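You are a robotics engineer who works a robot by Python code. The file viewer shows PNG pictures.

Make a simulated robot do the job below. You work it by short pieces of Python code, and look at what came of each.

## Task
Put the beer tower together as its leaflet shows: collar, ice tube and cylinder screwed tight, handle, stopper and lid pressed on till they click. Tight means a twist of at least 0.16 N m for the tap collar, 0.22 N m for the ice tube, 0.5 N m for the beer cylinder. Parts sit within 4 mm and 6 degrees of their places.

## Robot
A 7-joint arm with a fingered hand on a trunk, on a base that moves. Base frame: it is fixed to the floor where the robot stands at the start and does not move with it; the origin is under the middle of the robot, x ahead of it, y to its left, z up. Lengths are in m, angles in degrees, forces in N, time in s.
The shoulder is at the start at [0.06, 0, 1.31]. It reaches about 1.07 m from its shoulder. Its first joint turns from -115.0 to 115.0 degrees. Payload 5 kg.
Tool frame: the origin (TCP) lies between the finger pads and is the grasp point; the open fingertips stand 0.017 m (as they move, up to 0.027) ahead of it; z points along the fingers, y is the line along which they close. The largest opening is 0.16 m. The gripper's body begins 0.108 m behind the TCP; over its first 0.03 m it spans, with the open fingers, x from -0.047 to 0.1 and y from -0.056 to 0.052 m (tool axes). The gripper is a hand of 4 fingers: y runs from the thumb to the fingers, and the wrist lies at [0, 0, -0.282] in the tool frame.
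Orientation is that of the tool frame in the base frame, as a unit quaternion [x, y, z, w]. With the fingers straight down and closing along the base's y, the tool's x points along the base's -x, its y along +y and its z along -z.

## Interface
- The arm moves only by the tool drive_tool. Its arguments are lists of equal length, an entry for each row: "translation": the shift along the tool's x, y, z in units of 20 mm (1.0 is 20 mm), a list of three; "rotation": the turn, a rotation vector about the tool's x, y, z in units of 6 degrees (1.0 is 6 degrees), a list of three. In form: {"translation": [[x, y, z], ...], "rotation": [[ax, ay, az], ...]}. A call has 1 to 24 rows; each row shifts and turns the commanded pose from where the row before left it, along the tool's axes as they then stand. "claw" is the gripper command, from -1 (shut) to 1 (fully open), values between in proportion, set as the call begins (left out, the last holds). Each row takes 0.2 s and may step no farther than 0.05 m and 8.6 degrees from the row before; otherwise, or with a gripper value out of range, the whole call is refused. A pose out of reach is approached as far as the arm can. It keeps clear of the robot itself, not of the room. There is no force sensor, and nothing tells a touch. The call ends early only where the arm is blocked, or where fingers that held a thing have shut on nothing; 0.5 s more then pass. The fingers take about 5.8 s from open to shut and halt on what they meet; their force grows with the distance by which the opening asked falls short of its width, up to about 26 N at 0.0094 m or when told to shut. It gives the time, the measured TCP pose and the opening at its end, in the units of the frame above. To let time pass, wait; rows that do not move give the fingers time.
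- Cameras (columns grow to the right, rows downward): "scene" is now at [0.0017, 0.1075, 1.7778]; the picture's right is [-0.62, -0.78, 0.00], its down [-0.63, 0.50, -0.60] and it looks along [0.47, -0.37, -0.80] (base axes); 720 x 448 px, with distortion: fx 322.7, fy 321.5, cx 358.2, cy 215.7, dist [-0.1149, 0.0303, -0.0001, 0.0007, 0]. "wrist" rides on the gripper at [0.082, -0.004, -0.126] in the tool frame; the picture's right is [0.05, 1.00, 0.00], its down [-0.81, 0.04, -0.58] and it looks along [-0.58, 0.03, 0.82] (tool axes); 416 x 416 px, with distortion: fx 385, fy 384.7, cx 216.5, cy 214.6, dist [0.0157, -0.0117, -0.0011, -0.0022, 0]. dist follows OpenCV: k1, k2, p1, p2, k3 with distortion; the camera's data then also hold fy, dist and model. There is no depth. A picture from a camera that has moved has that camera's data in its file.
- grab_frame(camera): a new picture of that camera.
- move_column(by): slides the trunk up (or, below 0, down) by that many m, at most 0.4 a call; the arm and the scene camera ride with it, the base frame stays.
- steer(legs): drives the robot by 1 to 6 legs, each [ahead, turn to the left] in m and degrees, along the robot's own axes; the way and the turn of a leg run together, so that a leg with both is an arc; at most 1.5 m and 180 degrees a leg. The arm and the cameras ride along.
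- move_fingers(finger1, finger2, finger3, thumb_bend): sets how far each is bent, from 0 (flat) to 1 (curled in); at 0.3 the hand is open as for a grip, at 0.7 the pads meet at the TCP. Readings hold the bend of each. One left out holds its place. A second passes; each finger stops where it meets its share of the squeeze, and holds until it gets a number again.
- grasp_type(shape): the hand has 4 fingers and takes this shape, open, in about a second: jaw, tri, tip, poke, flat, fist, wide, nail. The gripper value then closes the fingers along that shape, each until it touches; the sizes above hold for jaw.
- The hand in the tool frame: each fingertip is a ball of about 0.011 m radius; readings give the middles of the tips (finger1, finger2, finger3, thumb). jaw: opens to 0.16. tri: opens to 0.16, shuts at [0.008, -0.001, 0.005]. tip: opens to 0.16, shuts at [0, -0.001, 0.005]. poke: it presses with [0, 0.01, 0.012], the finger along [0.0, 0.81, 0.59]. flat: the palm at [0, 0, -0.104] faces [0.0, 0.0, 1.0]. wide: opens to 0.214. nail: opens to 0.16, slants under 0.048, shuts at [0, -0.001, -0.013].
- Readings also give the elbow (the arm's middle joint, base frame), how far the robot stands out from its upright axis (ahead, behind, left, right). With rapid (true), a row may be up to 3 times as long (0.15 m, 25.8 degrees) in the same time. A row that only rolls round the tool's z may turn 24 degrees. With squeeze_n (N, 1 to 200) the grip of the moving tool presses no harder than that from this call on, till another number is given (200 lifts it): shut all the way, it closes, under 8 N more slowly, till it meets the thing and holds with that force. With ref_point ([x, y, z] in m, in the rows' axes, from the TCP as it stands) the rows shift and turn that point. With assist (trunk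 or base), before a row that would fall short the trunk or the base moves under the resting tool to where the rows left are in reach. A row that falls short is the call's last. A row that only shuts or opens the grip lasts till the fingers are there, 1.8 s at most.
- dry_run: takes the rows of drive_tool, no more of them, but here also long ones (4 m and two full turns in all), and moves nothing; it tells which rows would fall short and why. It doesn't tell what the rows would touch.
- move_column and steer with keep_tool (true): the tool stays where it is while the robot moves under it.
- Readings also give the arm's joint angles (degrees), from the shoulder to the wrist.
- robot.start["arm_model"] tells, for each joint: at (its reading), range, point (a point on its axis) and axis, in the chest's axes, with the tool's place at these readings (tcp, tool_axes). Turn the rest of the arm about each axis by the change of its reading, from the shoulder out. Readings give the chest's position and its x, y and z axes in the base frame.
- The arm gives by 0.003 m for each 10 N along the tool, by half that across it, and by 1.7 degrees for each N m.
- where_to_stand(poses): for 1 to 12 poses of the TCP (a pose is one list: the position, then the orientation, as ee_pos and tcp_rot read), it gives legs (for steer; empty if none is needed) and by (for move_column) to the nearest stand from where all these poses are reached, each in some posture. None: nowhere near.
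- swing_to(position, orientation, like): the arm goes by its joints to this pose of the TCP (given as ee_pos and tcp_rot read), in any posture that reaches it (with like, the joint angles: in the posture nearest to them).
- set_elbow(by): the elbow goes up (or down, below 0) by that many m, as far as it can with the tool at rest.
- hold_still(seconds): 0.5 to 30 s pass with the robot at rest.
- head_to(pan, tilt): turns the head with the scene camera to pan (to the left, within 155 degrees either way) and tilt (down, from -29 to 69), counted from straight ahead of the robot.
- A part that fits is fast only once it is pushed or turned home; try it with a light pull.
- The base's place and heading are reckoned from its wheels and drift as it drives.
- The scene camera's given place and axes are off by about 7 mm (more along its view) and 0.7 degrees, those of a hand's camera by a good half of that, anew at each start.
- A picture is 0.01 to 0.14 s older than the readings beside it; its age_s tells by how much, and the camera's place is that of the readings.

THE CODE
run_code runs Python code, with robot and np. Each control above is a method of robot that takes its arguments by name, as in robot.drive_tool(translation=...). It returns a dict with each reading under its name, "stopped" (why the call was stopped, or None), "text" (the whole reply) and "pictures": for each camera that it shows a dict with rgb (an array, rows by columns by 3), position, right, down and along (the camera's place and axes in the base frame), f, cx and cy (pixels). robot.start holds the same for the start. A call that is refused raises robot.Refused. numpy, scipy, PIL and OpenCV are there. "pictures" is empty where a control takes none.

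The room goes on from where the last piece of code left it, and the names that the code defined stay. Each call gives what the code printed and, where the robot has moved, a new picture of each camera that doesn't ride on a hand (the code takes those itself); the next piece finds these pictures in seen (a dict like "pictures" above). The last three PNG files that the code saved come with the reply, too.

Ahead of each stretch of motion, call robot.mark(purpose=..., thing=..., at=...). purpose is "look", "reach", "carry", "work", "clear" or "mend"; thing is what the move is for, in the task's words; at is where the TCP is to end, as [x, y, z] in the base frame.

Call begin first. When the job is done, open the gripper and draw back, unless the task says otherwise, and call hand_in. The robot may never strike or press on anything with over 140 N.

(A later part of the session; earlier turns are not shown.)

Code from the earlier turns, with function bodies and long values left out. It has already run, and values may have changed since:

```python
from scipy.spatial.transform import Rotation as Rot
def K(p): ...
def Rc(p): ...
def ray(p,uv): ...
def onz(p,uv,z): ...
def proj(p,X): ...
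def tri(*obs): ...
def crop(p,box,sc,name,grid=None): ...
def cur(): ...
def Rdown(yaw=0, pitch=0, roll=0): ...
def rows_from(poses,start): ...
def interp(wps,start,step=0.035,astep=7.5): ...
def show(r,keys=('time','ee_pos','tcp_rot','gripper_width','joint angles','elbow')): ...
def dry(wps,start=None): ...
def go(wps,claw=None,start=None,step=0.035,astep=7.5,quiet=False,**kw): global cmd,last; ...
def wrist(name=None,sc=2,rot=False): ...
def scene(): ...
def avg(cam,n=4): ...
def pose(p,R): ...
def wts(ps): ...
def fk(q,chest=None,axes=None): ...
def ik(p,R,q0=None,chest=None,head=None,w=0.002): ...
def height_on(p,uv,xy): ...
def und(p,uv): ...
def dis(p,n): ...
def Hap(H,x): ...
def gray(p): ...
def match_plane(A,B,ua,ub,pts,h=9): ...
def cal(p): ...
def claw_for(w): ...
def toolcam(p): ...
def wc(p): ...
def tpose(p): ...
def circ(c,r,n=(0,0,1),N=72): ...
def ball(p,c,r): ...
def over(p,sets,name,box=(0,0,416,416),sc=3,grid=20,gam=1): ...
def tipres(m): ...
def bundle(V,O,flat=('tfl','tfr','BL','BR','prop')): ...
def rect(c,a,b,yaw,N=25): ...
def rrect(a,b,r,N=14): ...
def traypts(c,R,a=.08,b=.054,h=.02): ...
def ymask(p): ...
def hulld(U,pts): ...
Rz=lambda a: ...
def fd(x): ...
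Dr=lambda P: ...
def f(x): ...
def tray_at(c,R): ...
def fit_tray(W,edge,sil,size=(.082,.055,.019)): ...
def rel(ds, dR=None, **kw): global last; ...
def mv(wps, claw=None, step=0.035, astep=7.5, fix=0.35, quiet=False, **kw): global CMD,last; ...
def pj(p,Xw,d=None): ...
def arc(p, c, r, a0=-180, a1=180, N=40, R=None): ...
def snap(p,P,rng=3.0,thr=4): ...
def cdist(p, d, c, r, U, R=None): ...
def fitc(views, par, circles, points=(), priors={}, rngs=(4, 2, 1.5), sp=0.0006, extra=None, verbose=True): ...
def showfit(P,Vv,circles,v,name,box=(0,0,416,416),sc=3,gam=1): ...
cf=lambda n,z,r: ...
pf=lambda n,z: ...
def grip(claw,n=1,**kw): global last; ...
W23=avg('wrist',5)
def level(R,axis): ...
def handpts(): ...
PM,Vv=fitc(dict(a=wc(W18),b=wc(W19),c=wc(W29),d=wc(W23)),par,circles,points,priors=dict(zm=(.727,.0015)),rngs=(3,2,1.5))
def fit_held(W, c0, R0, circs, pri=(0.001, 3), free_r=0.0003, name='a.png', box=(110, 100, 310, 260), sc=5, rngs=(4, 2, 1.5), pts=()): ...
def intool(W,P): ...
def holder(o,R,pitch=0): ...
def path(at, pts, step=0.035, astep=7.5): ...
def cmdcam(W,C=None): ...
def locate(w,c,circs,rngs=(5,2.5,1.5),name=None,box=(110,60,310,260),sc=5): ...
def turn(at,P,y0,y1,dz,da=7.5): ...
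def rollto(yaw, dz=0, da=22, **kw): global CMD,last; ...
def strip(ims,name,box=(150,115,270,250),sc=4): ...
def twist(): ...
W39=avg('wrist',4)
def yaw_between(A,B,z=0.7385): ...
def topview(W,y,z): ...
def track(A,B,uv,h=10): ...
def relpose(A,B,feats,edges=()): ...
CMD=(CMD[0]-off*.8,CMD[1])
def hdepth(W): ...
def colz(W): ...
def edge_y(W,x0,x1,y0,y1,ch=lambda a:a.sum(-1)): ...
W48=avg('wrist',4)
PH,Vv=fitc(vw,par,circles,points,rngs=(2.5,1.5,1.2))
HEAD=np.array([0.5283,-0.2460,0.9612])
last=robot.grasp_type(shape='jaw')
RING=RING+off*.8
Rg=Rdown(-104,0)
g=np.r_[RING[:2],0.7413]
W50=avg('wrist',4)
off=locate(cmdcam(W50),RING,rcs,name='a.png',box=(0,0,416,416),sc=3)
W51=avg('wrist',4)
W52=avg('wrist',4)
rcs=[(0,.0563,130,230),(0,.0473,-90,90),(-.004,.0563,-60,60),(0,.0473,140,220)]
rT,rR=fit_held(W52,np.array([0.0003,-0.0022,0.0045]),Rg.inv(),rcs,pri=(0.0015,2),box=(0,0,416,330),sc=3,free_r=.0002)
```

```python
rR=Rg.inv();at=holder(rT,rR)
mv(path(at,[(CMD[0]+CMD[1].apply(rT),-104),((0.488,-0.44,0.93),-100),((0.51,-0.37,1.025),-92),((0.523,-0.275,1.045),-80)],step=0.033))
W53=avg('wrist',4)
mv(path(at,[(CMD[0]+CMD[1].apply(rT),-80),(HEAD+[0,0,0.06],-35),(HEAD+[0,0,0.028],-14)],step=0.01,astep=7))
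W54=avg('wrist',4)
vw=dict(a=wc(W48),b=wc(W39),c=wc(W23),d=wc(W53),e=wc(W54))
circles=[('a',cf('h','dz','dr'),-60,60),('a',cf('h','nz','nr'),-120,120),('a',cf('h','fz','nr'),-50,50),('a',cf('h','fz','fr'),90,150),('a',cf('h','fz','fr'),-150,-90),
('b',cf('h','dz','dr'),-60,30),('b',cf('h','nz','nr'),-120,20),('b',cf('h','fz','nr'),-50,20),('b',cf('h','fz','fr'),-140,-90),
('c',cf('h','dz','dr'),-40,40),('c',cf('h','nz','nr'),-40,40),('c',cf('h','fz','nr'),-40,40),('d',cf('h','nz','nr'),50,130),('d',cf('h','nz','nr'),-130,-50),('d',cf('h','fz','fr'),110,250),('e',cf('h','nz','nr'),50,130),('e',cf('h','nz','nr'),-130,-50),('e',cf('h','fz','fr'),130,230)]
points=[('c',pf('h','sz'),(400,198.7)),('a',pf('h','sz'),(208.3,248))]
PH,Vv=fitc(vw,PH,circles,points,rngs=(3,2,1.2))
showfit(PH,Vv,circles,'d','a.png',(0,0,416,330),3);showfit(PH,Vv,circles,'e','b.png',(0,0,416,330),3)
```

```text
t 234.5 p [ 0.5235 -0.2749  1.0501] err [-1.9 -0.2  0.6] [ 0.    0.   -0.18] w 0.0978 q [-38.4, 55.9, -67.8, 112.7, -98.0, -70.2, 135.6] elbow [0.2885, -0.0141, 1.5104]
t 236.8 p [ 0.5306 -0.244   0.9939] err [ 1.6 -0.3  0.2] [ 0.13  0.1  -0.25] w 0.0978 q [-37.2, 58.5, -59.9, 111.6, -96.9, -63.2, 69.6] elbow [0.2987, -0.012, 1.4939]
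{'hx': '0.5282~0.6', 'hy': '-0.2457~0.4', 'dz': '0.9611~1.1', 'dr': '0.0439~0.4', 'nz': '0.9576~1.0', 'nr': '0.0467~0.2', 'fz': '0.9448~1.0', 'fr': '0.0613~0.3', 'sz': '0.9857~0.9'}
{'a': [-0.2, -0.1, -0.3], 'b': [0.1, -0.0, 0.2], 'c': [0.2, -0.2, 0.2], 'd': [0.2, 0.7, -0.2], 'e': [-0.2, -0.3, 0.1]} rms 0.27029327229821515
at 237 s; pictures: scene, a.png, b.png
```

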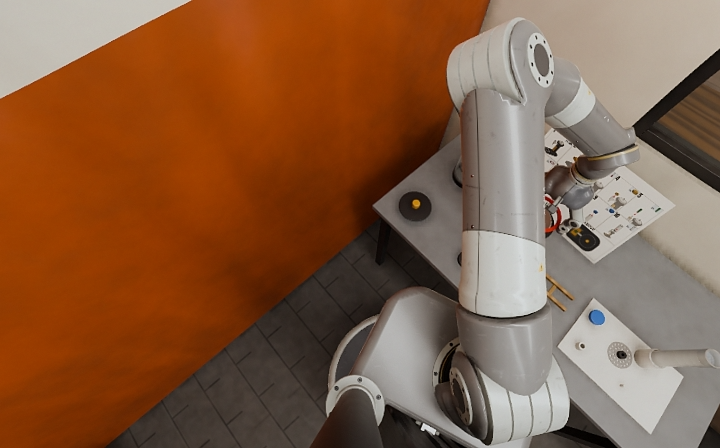

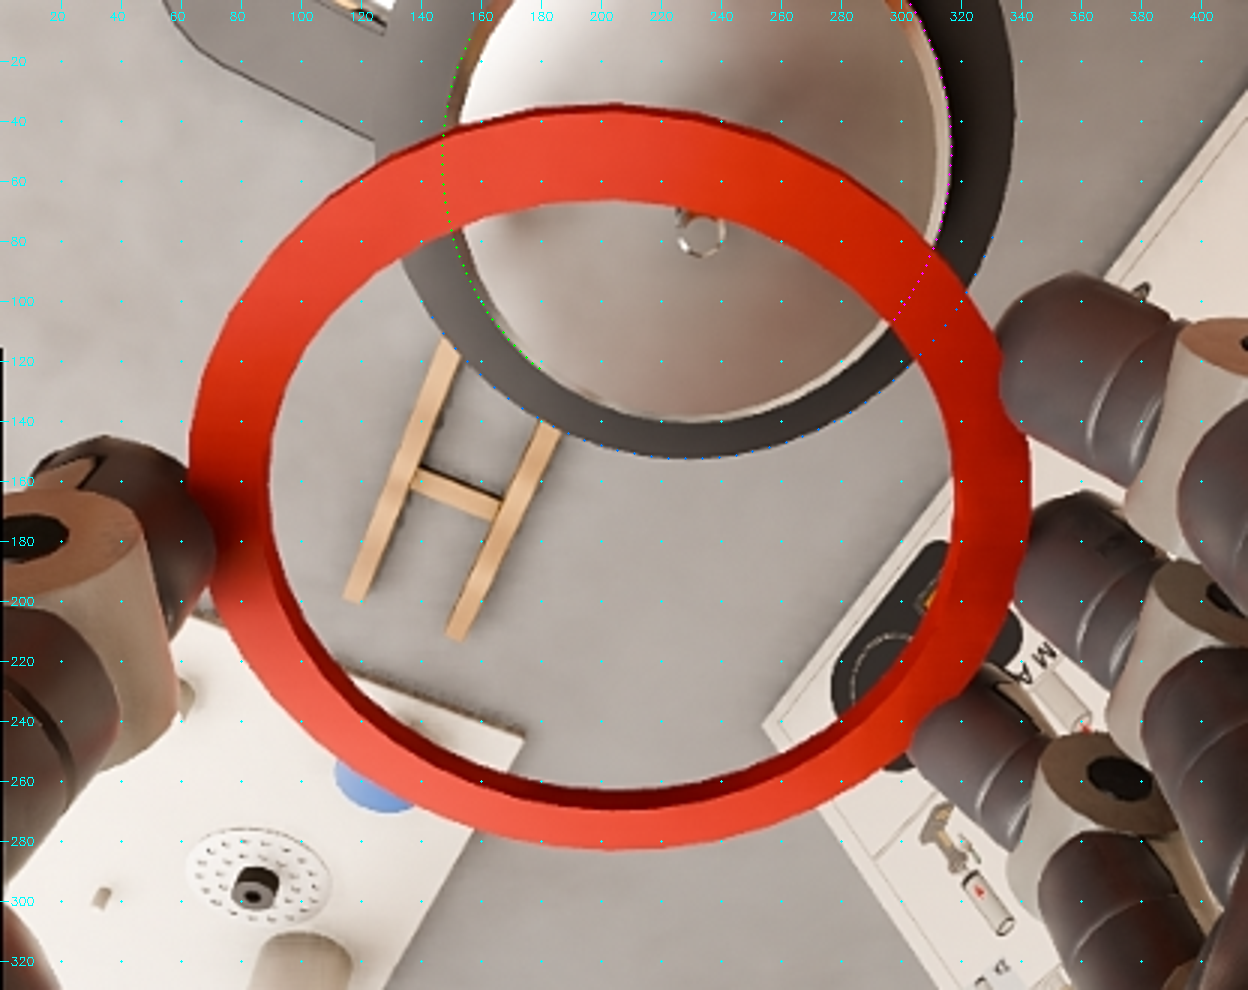

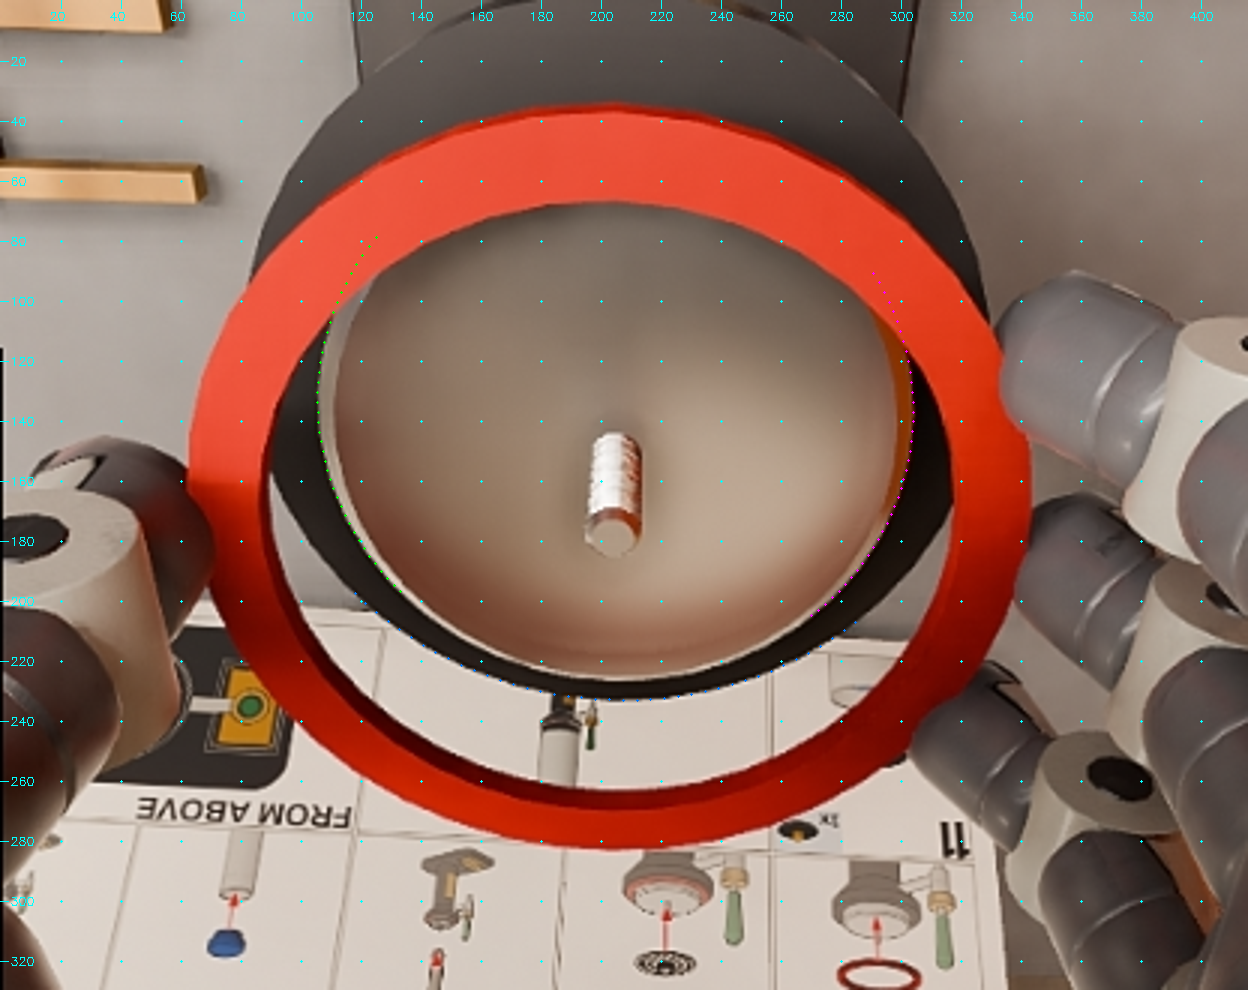

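```python
HEAD=np.array([PH['hx'],PH['hy'],PH['dz']]);hdc=[(-.0035,.0467,75,150),(-.0035,.0467,-150,-75)]
off=locate(cmdcam(W54),HEAD,hdc+[(-.0163,.0613,130,230)]);CMD=(CMD[0]-off,CMD[1])
mv([at(HEAD+[0,0,0.01],-14,0.006),at(HEAD+[0,0,0.003],-14,0.0025)],fix=0)
W55=avg('wrist',4)
off=locate(cmdcam(W55),HEAD,[(0,.0439,60,160),(0,.0439,-160,-60)],name='a.png',box=(0,0,416,330),sc=3,rngs=(3,2,1.5))
```

```text
seen at [ 0.528  -0.2462] off mm [-0.15 -0.44] rms 0.14 50
t 238.5 p [ 0.5294 -0.2433  0.9701] err [0.5 0.1 1.5] [0.   0.   0.11] w 0.0978 q [-36.1, 60.5, -57.6, 111.6, -94.8, -61.0, 67.0] elbow [0.3112, -0.0092, 1.4807]
seen at [ 0.5286 -0.2456] off mm [0.45 0.11] rms 0.65 37
at 239 s; pictures: scene, a.png
```

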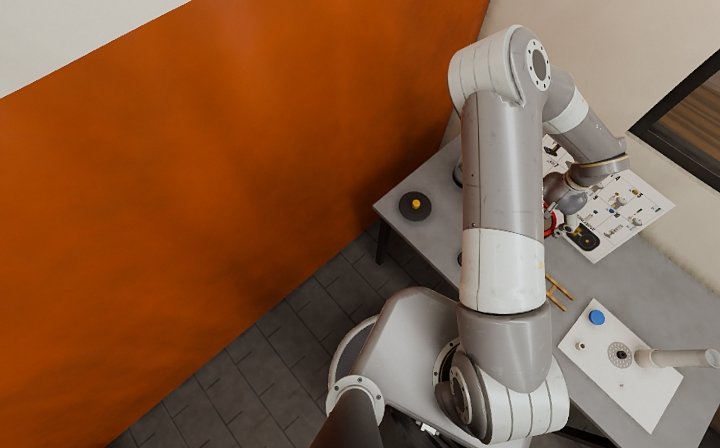

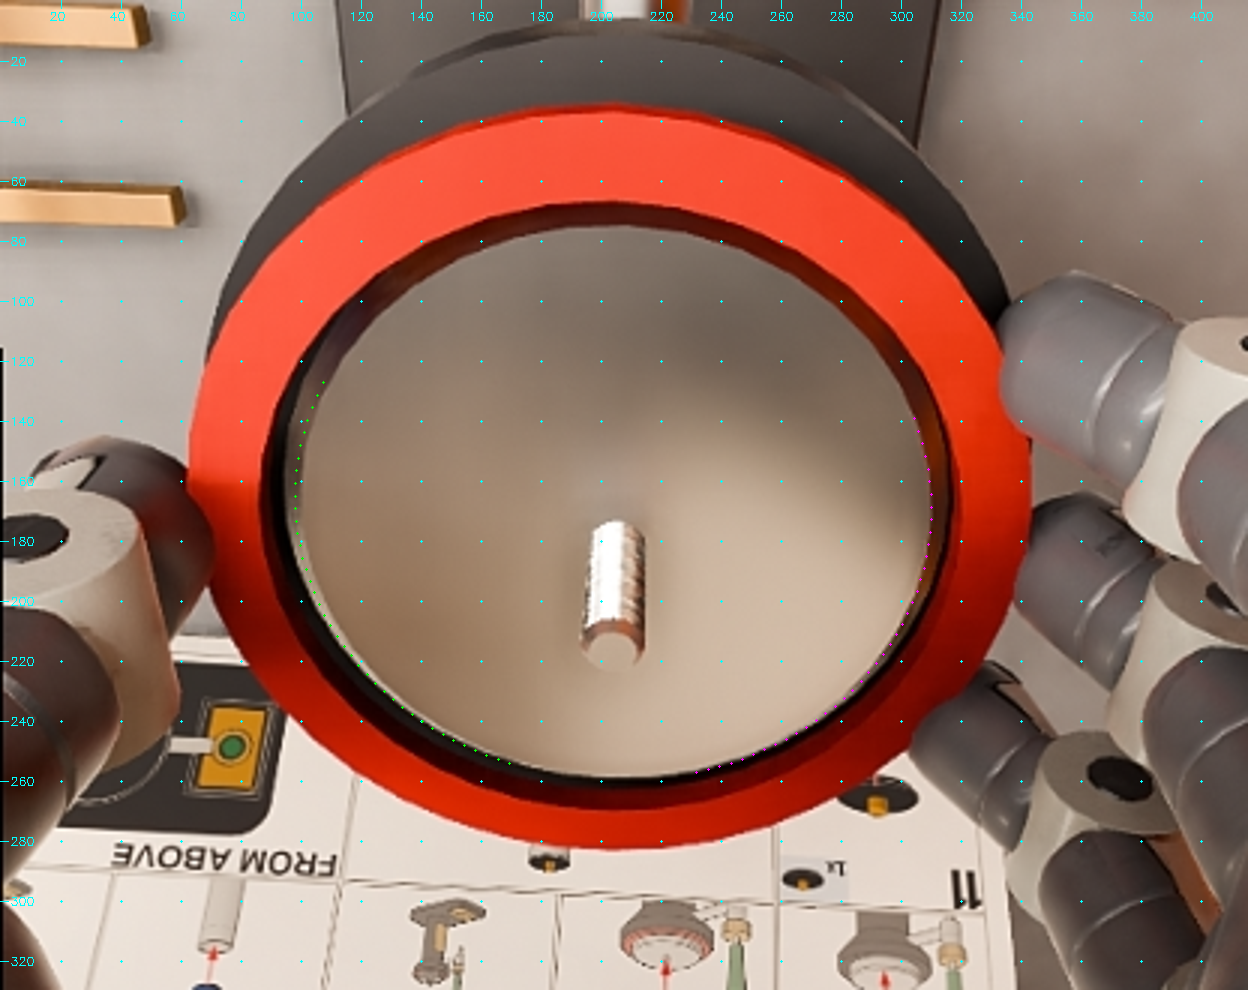

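```python
CMD=(CMD[0]-Rz(-14).apply([0.0002,0.0006,0]),CMD[1])
mv([at(HEAD+[0,0,0.001],-14,0.002),at(HEAD+[0,0,-0.006],-14,0.0015)],fix=0)
W56=avg('wrist',4);t,R=tpose(W56);print(t+R.apply(rT)-HEAD,last['fingertips'])
_=fit_held(W56,rT,Rg.inv(),rcs[:3],pri=(0.0015,2),box=(0,0,416,330),sc=3,free_r=.0002)
```

```text
t 240.1 p [ 0.5294 -0.243   0.9611] err [0.5 0.4 1.5] [0.01 0.11 0.11] w 0.0978 q [-35.6, 61.3, -56.8, 111.2, -94.3, -60.4, 66.5] elbow [0.3106, -0.0105, 1.4742]
[ 0.0004  0.0007 -0.005 ] [[0.0302, 0.0537, 0.0059], [0.0007, 0.0642, 0.0074], [-0.03, 0.0556, 0.0053], [-0.0008, -0.069, 0.0043]]
origin [-0.0001 -0.0023  0.0033] shift mm [-0.3  0.1 -1.2] tilt [0.9 0.3] axis [ 0.0135 -0.0096  0.9999] r [np.float64(0.0563), np.float64(0.0473), np.float64(0.0563)] rms 0.7
at 240 s; pictures: scene, a.png
```

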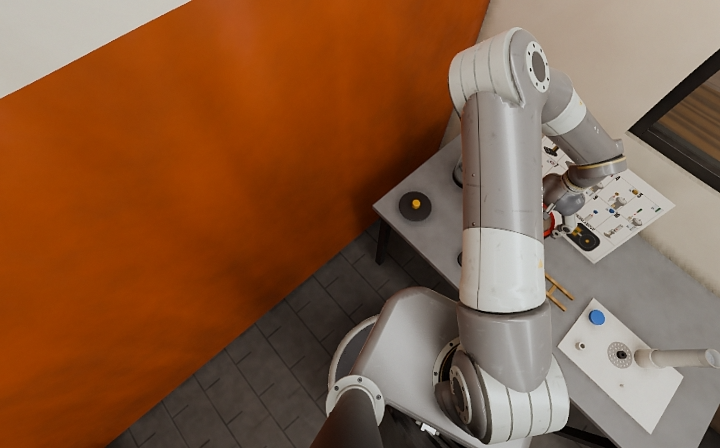

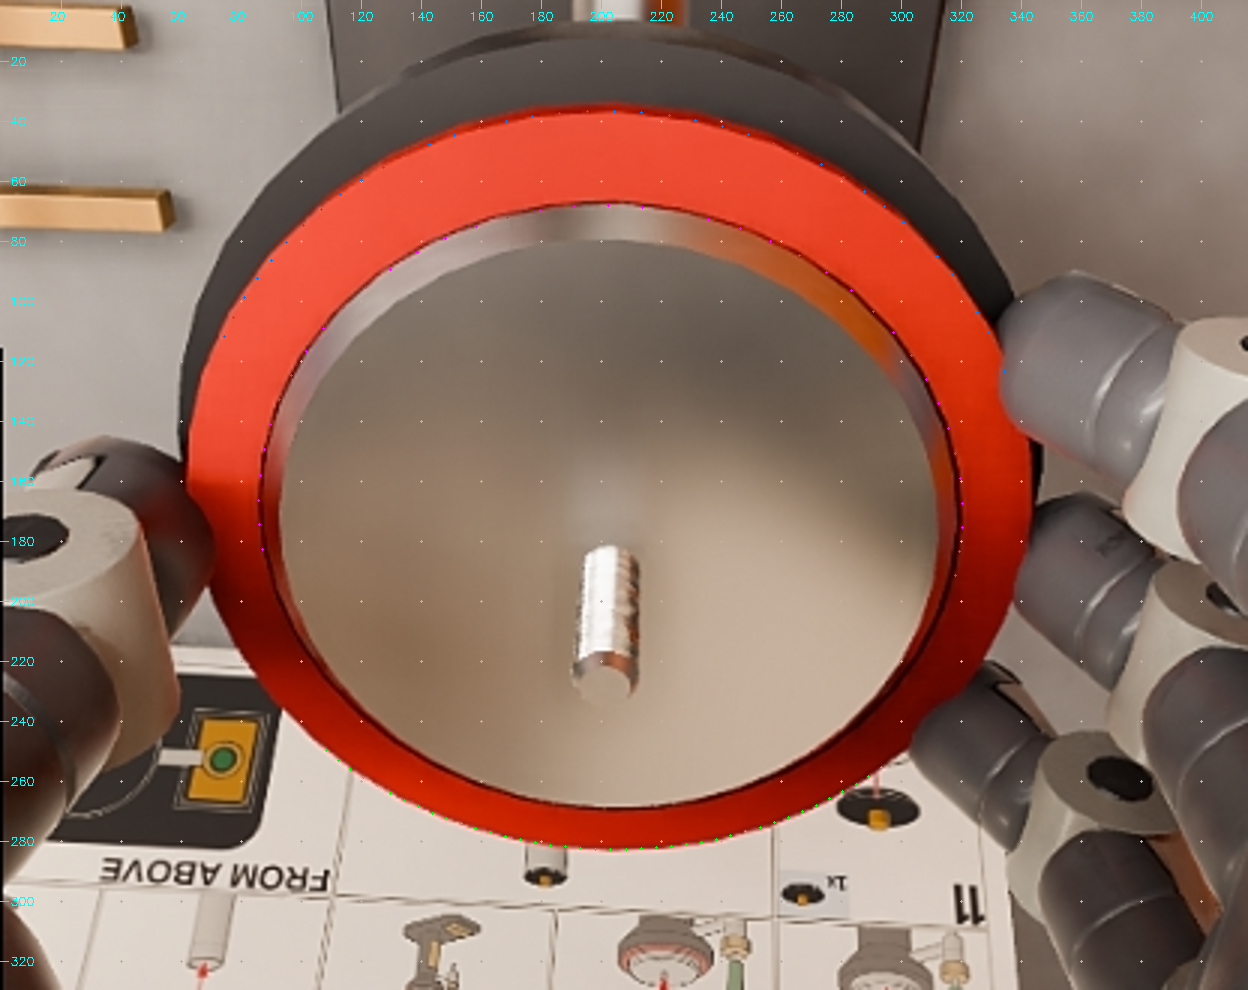

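```python
robot.mark(purpose='clear',thing='seal ring',at=[0.525,-0.25,1.02])
mv([at(HEAD+[0,0,-0.0068],-14)],claw=claw_for(0.13),fix=0);grip(claw_for(0.13))
W57=avg('wrist',3)
mv([(CMD[0]+[0,0,0.015],CMD[1],0.008),((0.526,-0.252,1.025),Rdown(-17,0),0.017)])
W58=avg('wrist',3)
c=np.r_[HEAD[:2],PH['fz']+.004]
over(wc(W57),[circ(c,.0563),circ(HEAD,.0439),circ(c-[0,0,.004],.0613)],'a.png',(0,0,416,330),3)
over(wc(W58),[circ(c,.0563),circ(HEAD,.0439),circ(c-[0,0,.004],.0613)],'b.png',(0,0,416,330),3)
```

```text
t 241.5 p [ 0.53   -0.2426  0.9593] err [1.1 0.8 0.5] [0.   0.   0.11] w 0.1295 q [-35.6, 61.4, -56.7, 111.3, -94.2, -60.3, 66.3] elbow [0.3141, -0.0127, 1.4757]
t 241.8 None w 0.1297 [[0.0304, 0.074, 0.0077], [-0.0007, 0.0769, 0.0059], [-0.0297, 0.0758, 0.0065], [-0.0003, -0.0781, 0.0037]] [0.53, -0.2426, 0.9593]
t 243.5 p [ 0.525  -0.2521  1.0257] err [-1.  -0.1  0.7] [ 0.08 -0.24 -0.14] w 0.1297 q [-38.8, 55.8, -63.6, 113.1, -98.6, -65.6, 73.1] elbow [0.2845, -0.0102, 1.5148]
at 243 s; pictures: scene, a.png, b.png
```

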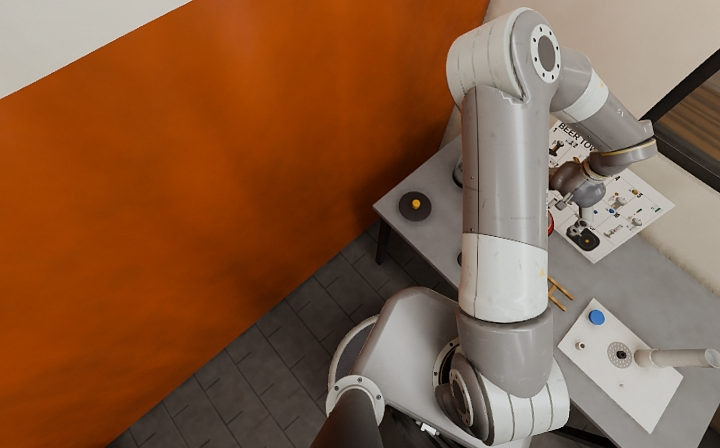

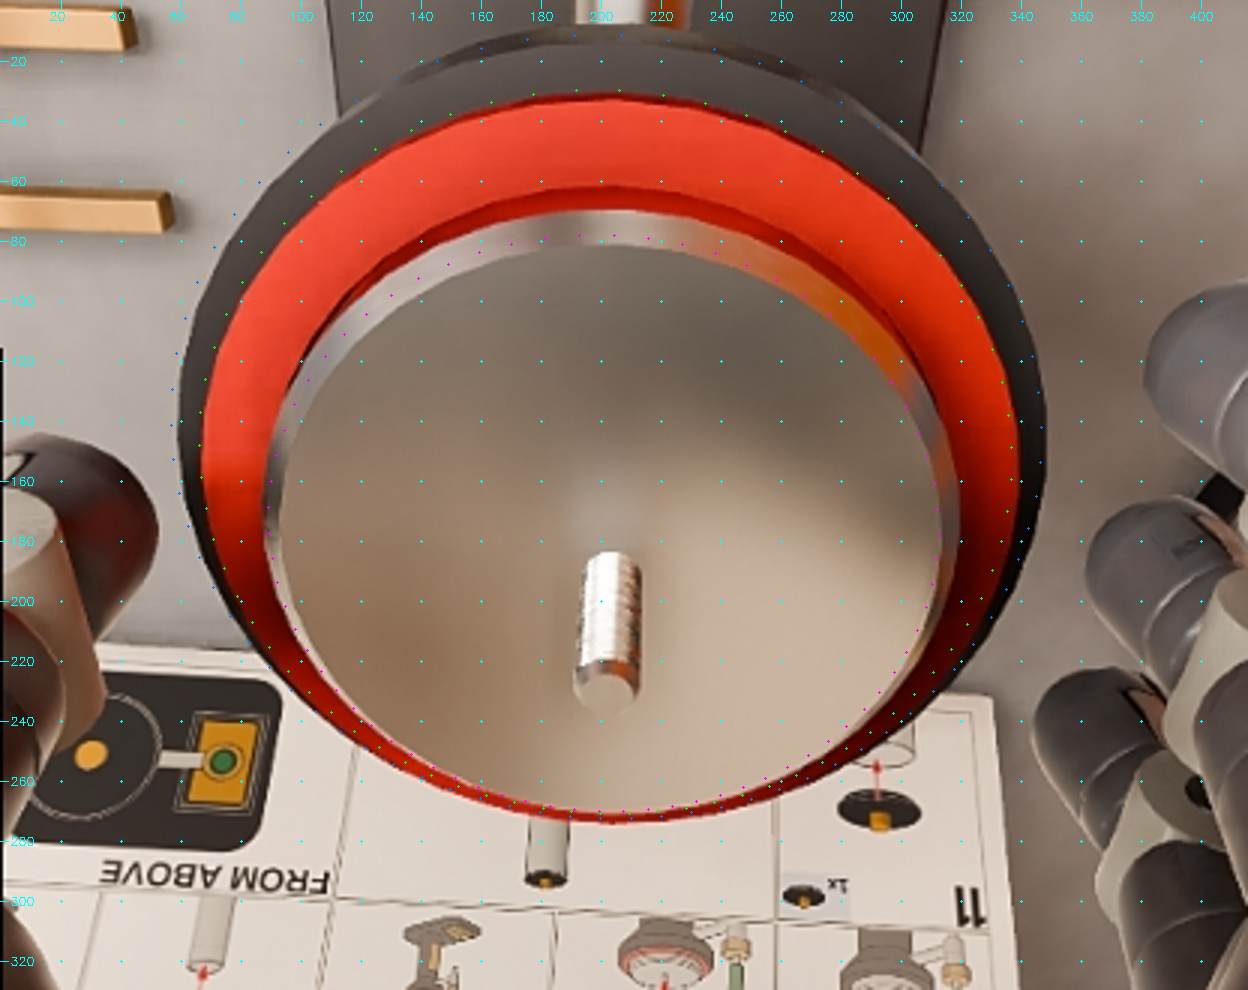

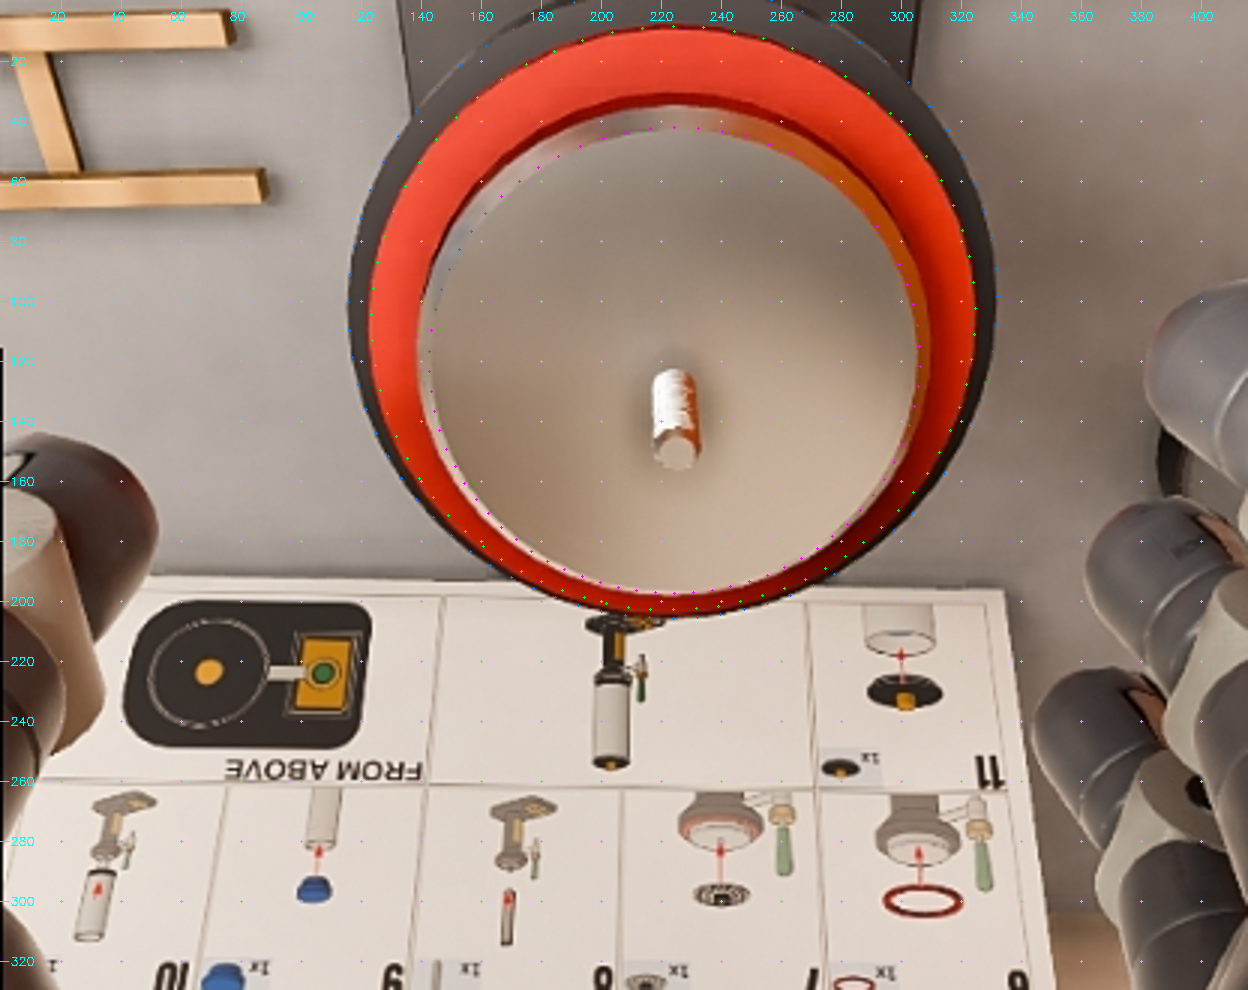

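```python
STR=np.array([PM['sx'],PM['sy'],PM['sd']])
robot.mark(purpose='reach',thing='strainer',at=[STR[0],STR[1],0.735])
last=robot.grasp_type(shape='nail');print(last['fingertips'])
Rg=Rdown(-108,5)
wps=[((0.505,-0.36,1.015),Rdown(-45,1)),((0.445,-0.58,0.89),Rdown(-95,4)),(STR+[0.006,0.02,0.085],Rg,0.03),(STR+[0.001,0.004,0.06],Rg,0.012)]
dry(wps);mv(wps,claw=claw_for(0.035),astep=6)
print(last['fingertips'])
W59=avg('wrist',4);S7=avg('scene',3)
scs=[(0,.0406,-60,60),(.0131,.0114,100,260),(.0131,.005,-180,180),(0,.0114,-70,70)]
off=locate(cmdcam(W59),STR,scs,name='a.png',box=(0,0,416,416),sc=3)
crop(S7,(590,280,720,410),8,'b.png')
```

```text
[[0.0297, 0.1237, -0.0139], [0.0009, 0.0915, 0.0068], [-0.0299, 0.1227, -0.0134], [-0.0001, -0.0894, 0.0052]]
every row is in reach
fingertips at the last pose, as now bent (base frame): [[0.537, -0.696, 0.799], [0.495, -0.716, 0.781], [0.517, -0.752, 0.805], [0.322, -0.66, 0.783]]
t 249.2 p [ 0.4076 -0.6857  0.789 ] err [-0.4  0.5  1.5] [-0.04 -0.2   0.16] w 0.0356 q [19.7, 88.3, -53.2, 83.3, -83.3, -57.1, 119.9] elbow [0.3982, -0.3395, 1.2967]
[[0.0302, 0.1223, -0.0117], [-0.0007, 0.028, -0.0121], [-0.0302, 0.1242, -0.0147], [0.0001, -0.0302, -0.0134]]
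seen at [ 0.4084 -0.6902] off mm [ 1.41 -0.1 ] rms 0.69 72
at 249 s; pictures: scene, a.png, b.png
```

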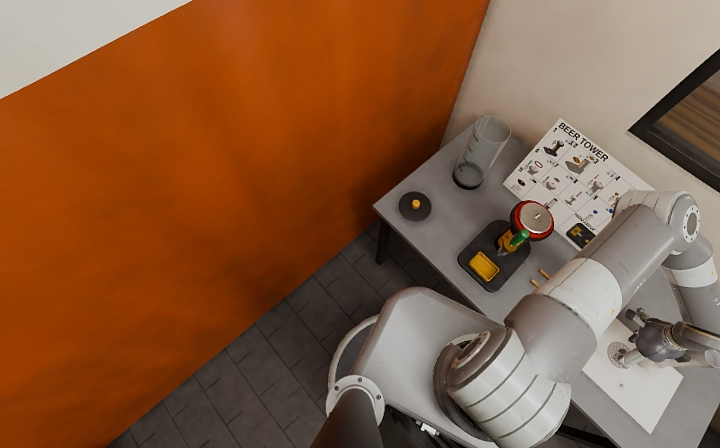

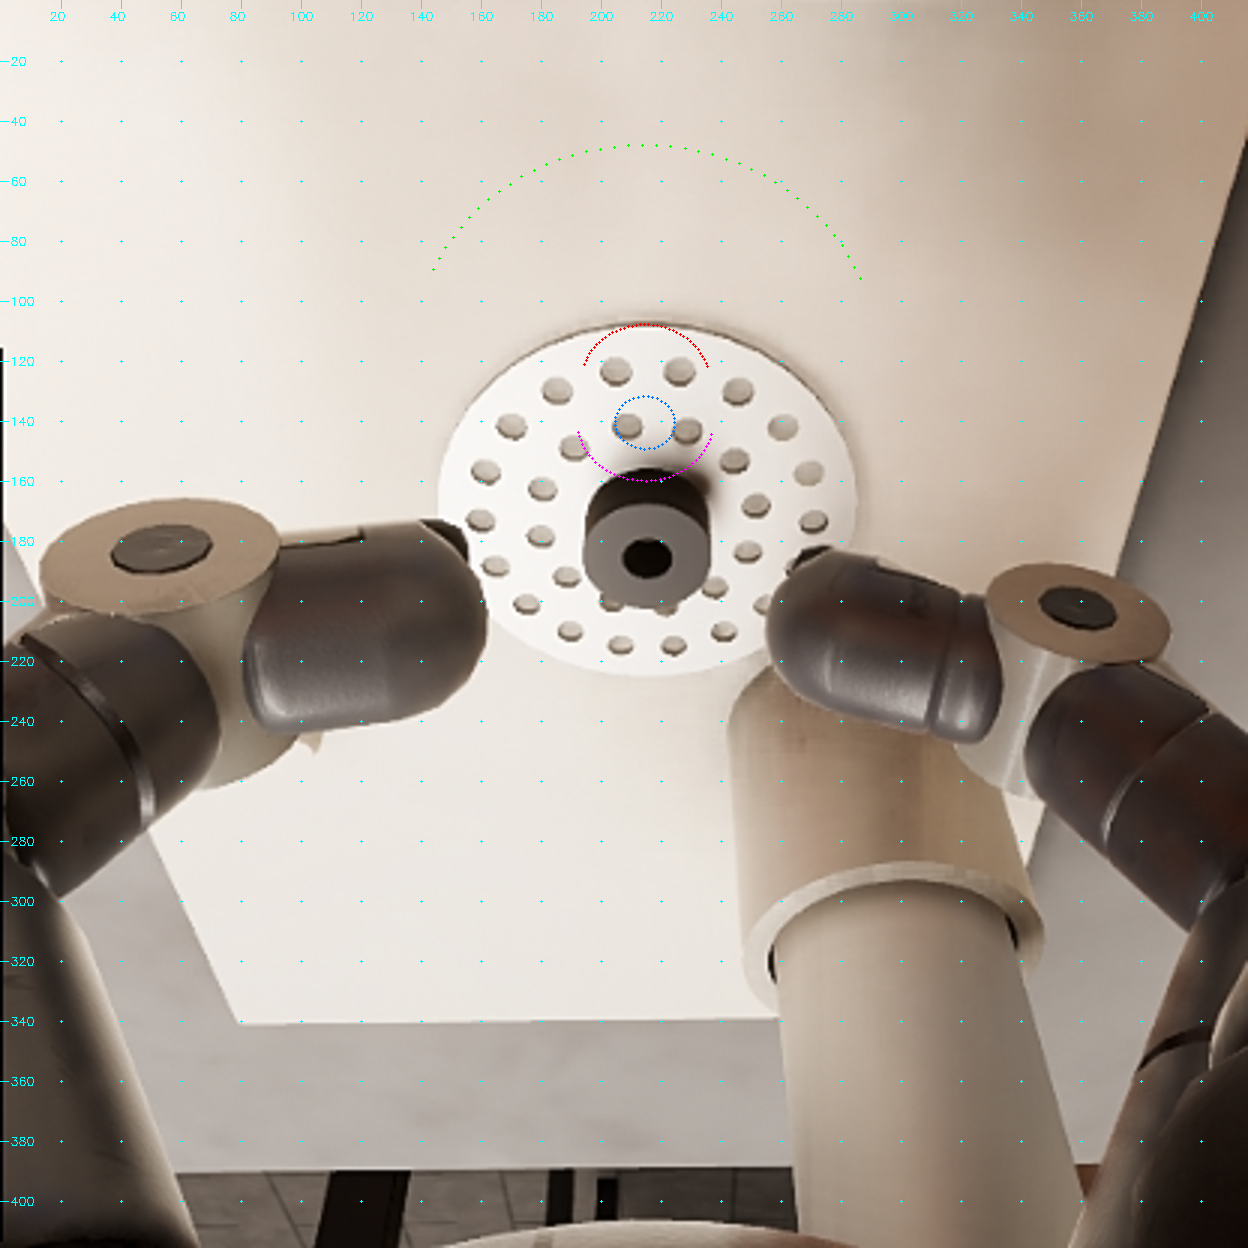

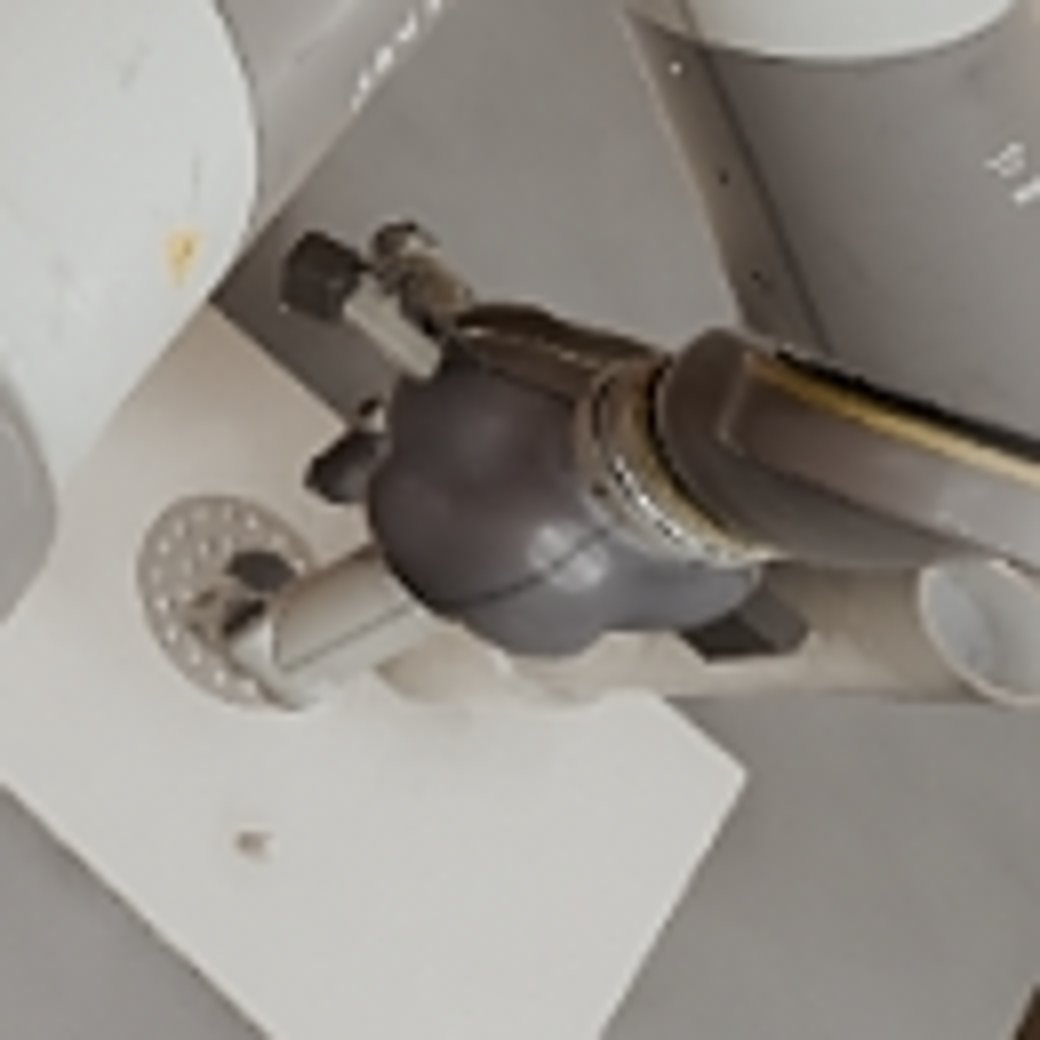

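```python
w=cmdcam(W59);c=onz(w,(215.3,185.5),STR[2]+.0131);STR[:2]=c[:2]
STR=STR+locate(w,STR,scs,name='a.png',box=(100,80,350,330),sc=4);print(STR)
TUBE=np.array([PM['tx'],PM['ty'],PM['zm']])
print('tube holder top',height_on(w,(302,286.5),TUBE[:2]+.028*(w['position']-TUBE)[:2]/np.linalg.norm((w['position']-TUBE)[:2])))
t,R=S7['tool']
for uv in [(691,358.8),(678.5,362.5),(689,361.5),(675,359)]:
    o,d=ray(cal(S7),uv);o=R.inv().apply(o-t);d=R.inv().apply(d);print(uv,[(o+d*(y-o[1])/d[1]).round(3) for y in(-.015,0)])
o,d=ray(cal(S7),(630,314));o=R.inv().apply(o-t);d=R.inv().apply(d);print('cam',o+d*(-.004-o[1])/d[1])
for yw in (-70,-85,-100,-108): print(yw,Rdown(yw).inv().apply(TUBE-STR))
```

```text
seen at [ 0.4013 -0.7181] off mm [-0.16 -0.69] rms 0.75 155
[ 0.4013 -0.7181  0.7275]
tube holder top (np.float64(0.7868966366119606), np.float64(0.005051937296042278))
(691, 358.8) [array([-0.051, -0.015, -0.184]), array([-0.061,  0.   , -0.163])]
(678.5, 362.5) [array([-0.058, -0.015, -0.139]), array([-0.069,  0.   , -0.118])]
(689, 361.5) [array([-0.057, -0.015, -0.17 ]), array([-0.068,  0.   , -0.15 ])]
(675, 359) [array([-0.048, -0.015, -0.141]), array([-0.058,  0.   , -0.12 ])]
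cam [ 0.091  -0.004  -0.1429]
-70 [-0.0736  0.0051  0.0013]
-85 [-0.0697  0.024   0.0013]
-100 [-0.0612  0.0412  0.0013]
-108 [-0.0548  0.0493  0.0013]
at 249 s; pictures: a.png
```

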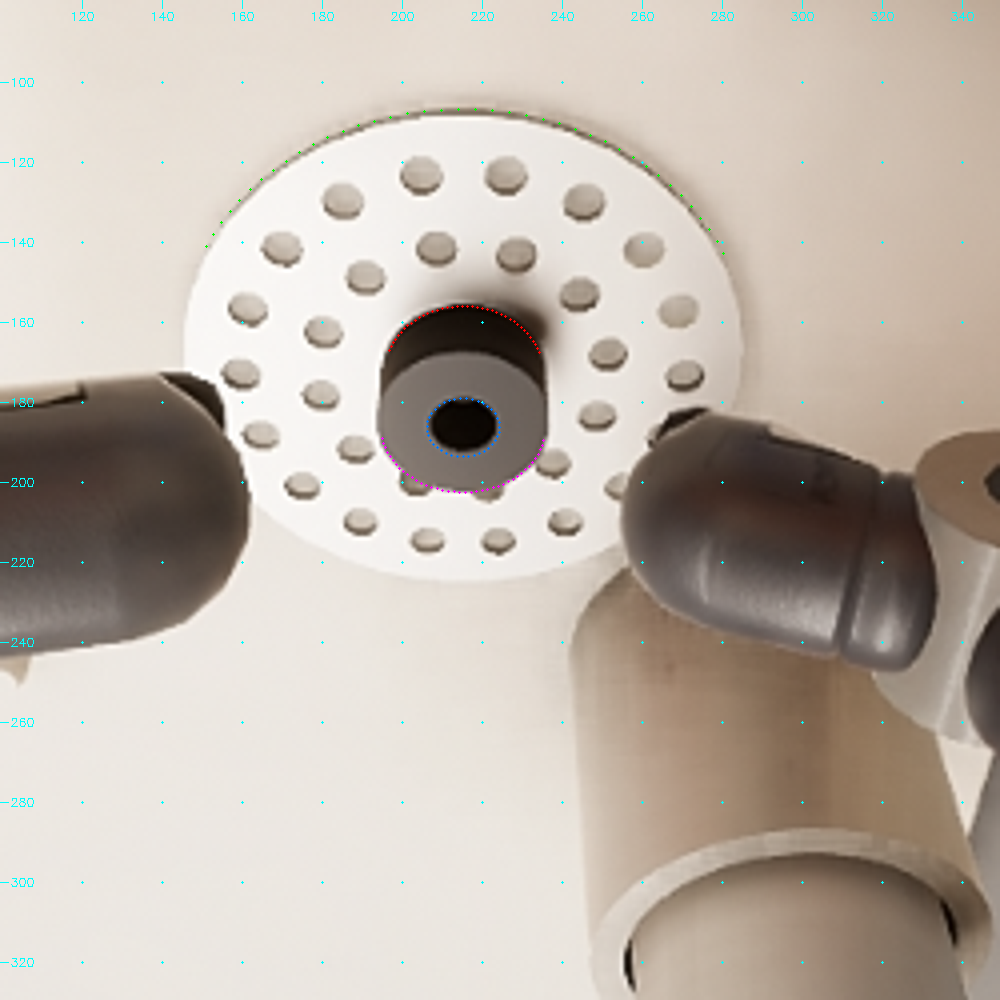

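```python
Rg=Rdown(-95,11)*Rot.from_euler('x',-1.2,degrees=True);print(Rg.apply([0.03,0.123,0]))
g=STR+[0,0,0.0133]-Rg.apply([0,-0.0003,-0.0128])
robot.mark(purpose='reach',thing='strainer',at=g.tolist())
mv([(g+[-0.001,0.008,0.04],Rg,0.009),(g+[0,0,0.018],Rg,0.008),(g+[0,0,0.005],Rg,0.004)],astep=4,claw=claw_for(0.032))
W60=avg('wrist',4);print(last['fingertips'])
scs=[(0,.0406,-60,60),(.0131,.0114,120,240),(.0131,.0048,-180,180),(0,.0114,-60,60)]
off=locate(cmdcam(W60),STR,scs,name='a.png',box=(0,0,416,416),sc=3)
```

```text
[ 0.1251  0.0191 -0.0032]
t 251.8 p [ 0.4023 -0.7205  0.7344] err [0.6 0.1 1.2] [-0.   -0.08  0.17] w 0.0312 q [21.5, 96.0, -53.5, 77.9, -76.8, -49.1, 101.6] elbow [0.388, -0.3521, 1.2467]
[[0.0295, 0.1234, -0.0128], [0.0001, 0.0267, -0.0114], [-0.0298, 0.1227, -0.0137], [-0.0003, -0.0288, -0.0138]]
seen at [ 0.4005 -0.7172] off mm [-0.85  0.93] rms 0.51 132
at 252 s; pictures: scene, a.png
```

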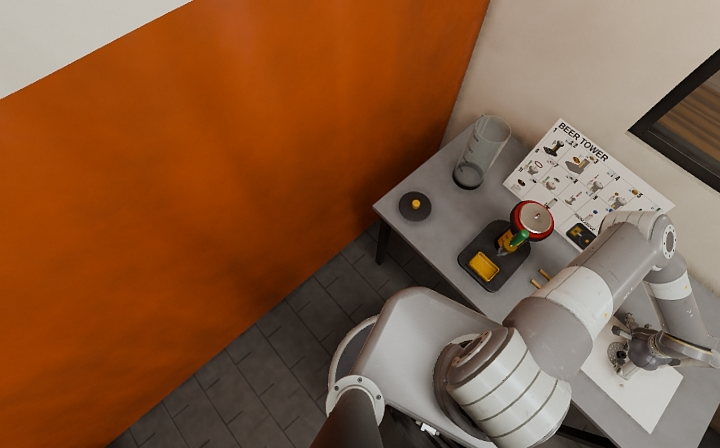

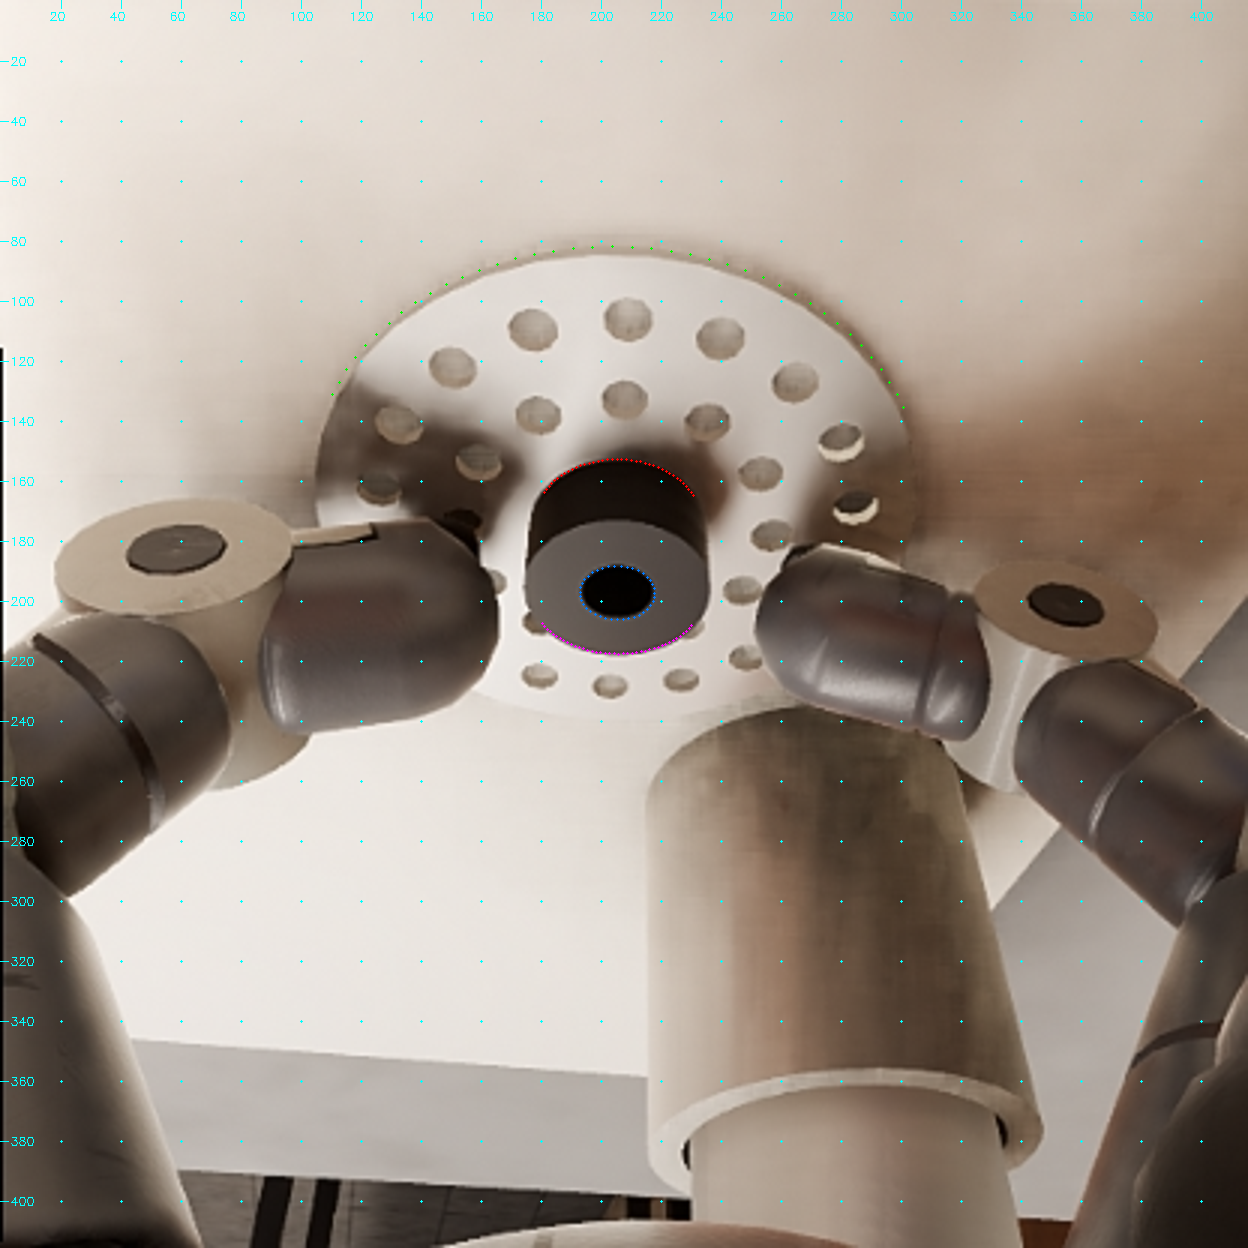

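```python
CMD=(CMD[0]-off*.8,CMD[1])
mv([(g+[0,0,-0.0003],Rg,0.0018)],fix=0)
grip(claw_for(0.013),squeeze_n=8);grip(claw_for(0.013),3)
W61=avg('wrist',4);print(tpose(W61)[0]-g)
off=locate(cmdcam(W61),STR,scs,name='a.png',box=(80,60,340,260),sc=4)
```

```text
t 253.0 p [ 0.4015 -0.72    0.7296] err [-0.2  0.6  1.7] [ 0.   -0.09  0.09] w 0.0321 q [21.7, 96.4, -53.2, 77.7, -76.6, -48.7, 101.3] elbow [0.3902, -0.353, 1.2407]
t 254.5 None w 0.0208 [[0.0291, 0.112, -0.0043], [0.0008, 0.0196, -0.0131], [-0.0293, 0.1131, -0.0058], [0.0001, -0.0229, -0.0146]] [0.4022, -0.7207, 0.7281]
t 255.4 None w 0.0196 [[0.0306, 0.1089, -0.0022], [0.0001, 0.019, -0.0116], [-0.0303, 0.097, 0.0046], [0.0001, -0.0229, -0.0146]] [0.4033, -0.7216, 0.7284]
[ 0.0017 -0.0006  0.0007]
seen at [ 0.401  -0.7166] off mm [-0.3   1.51] rms 0.58 143
at 255 s; pictures: scene, a.png
```

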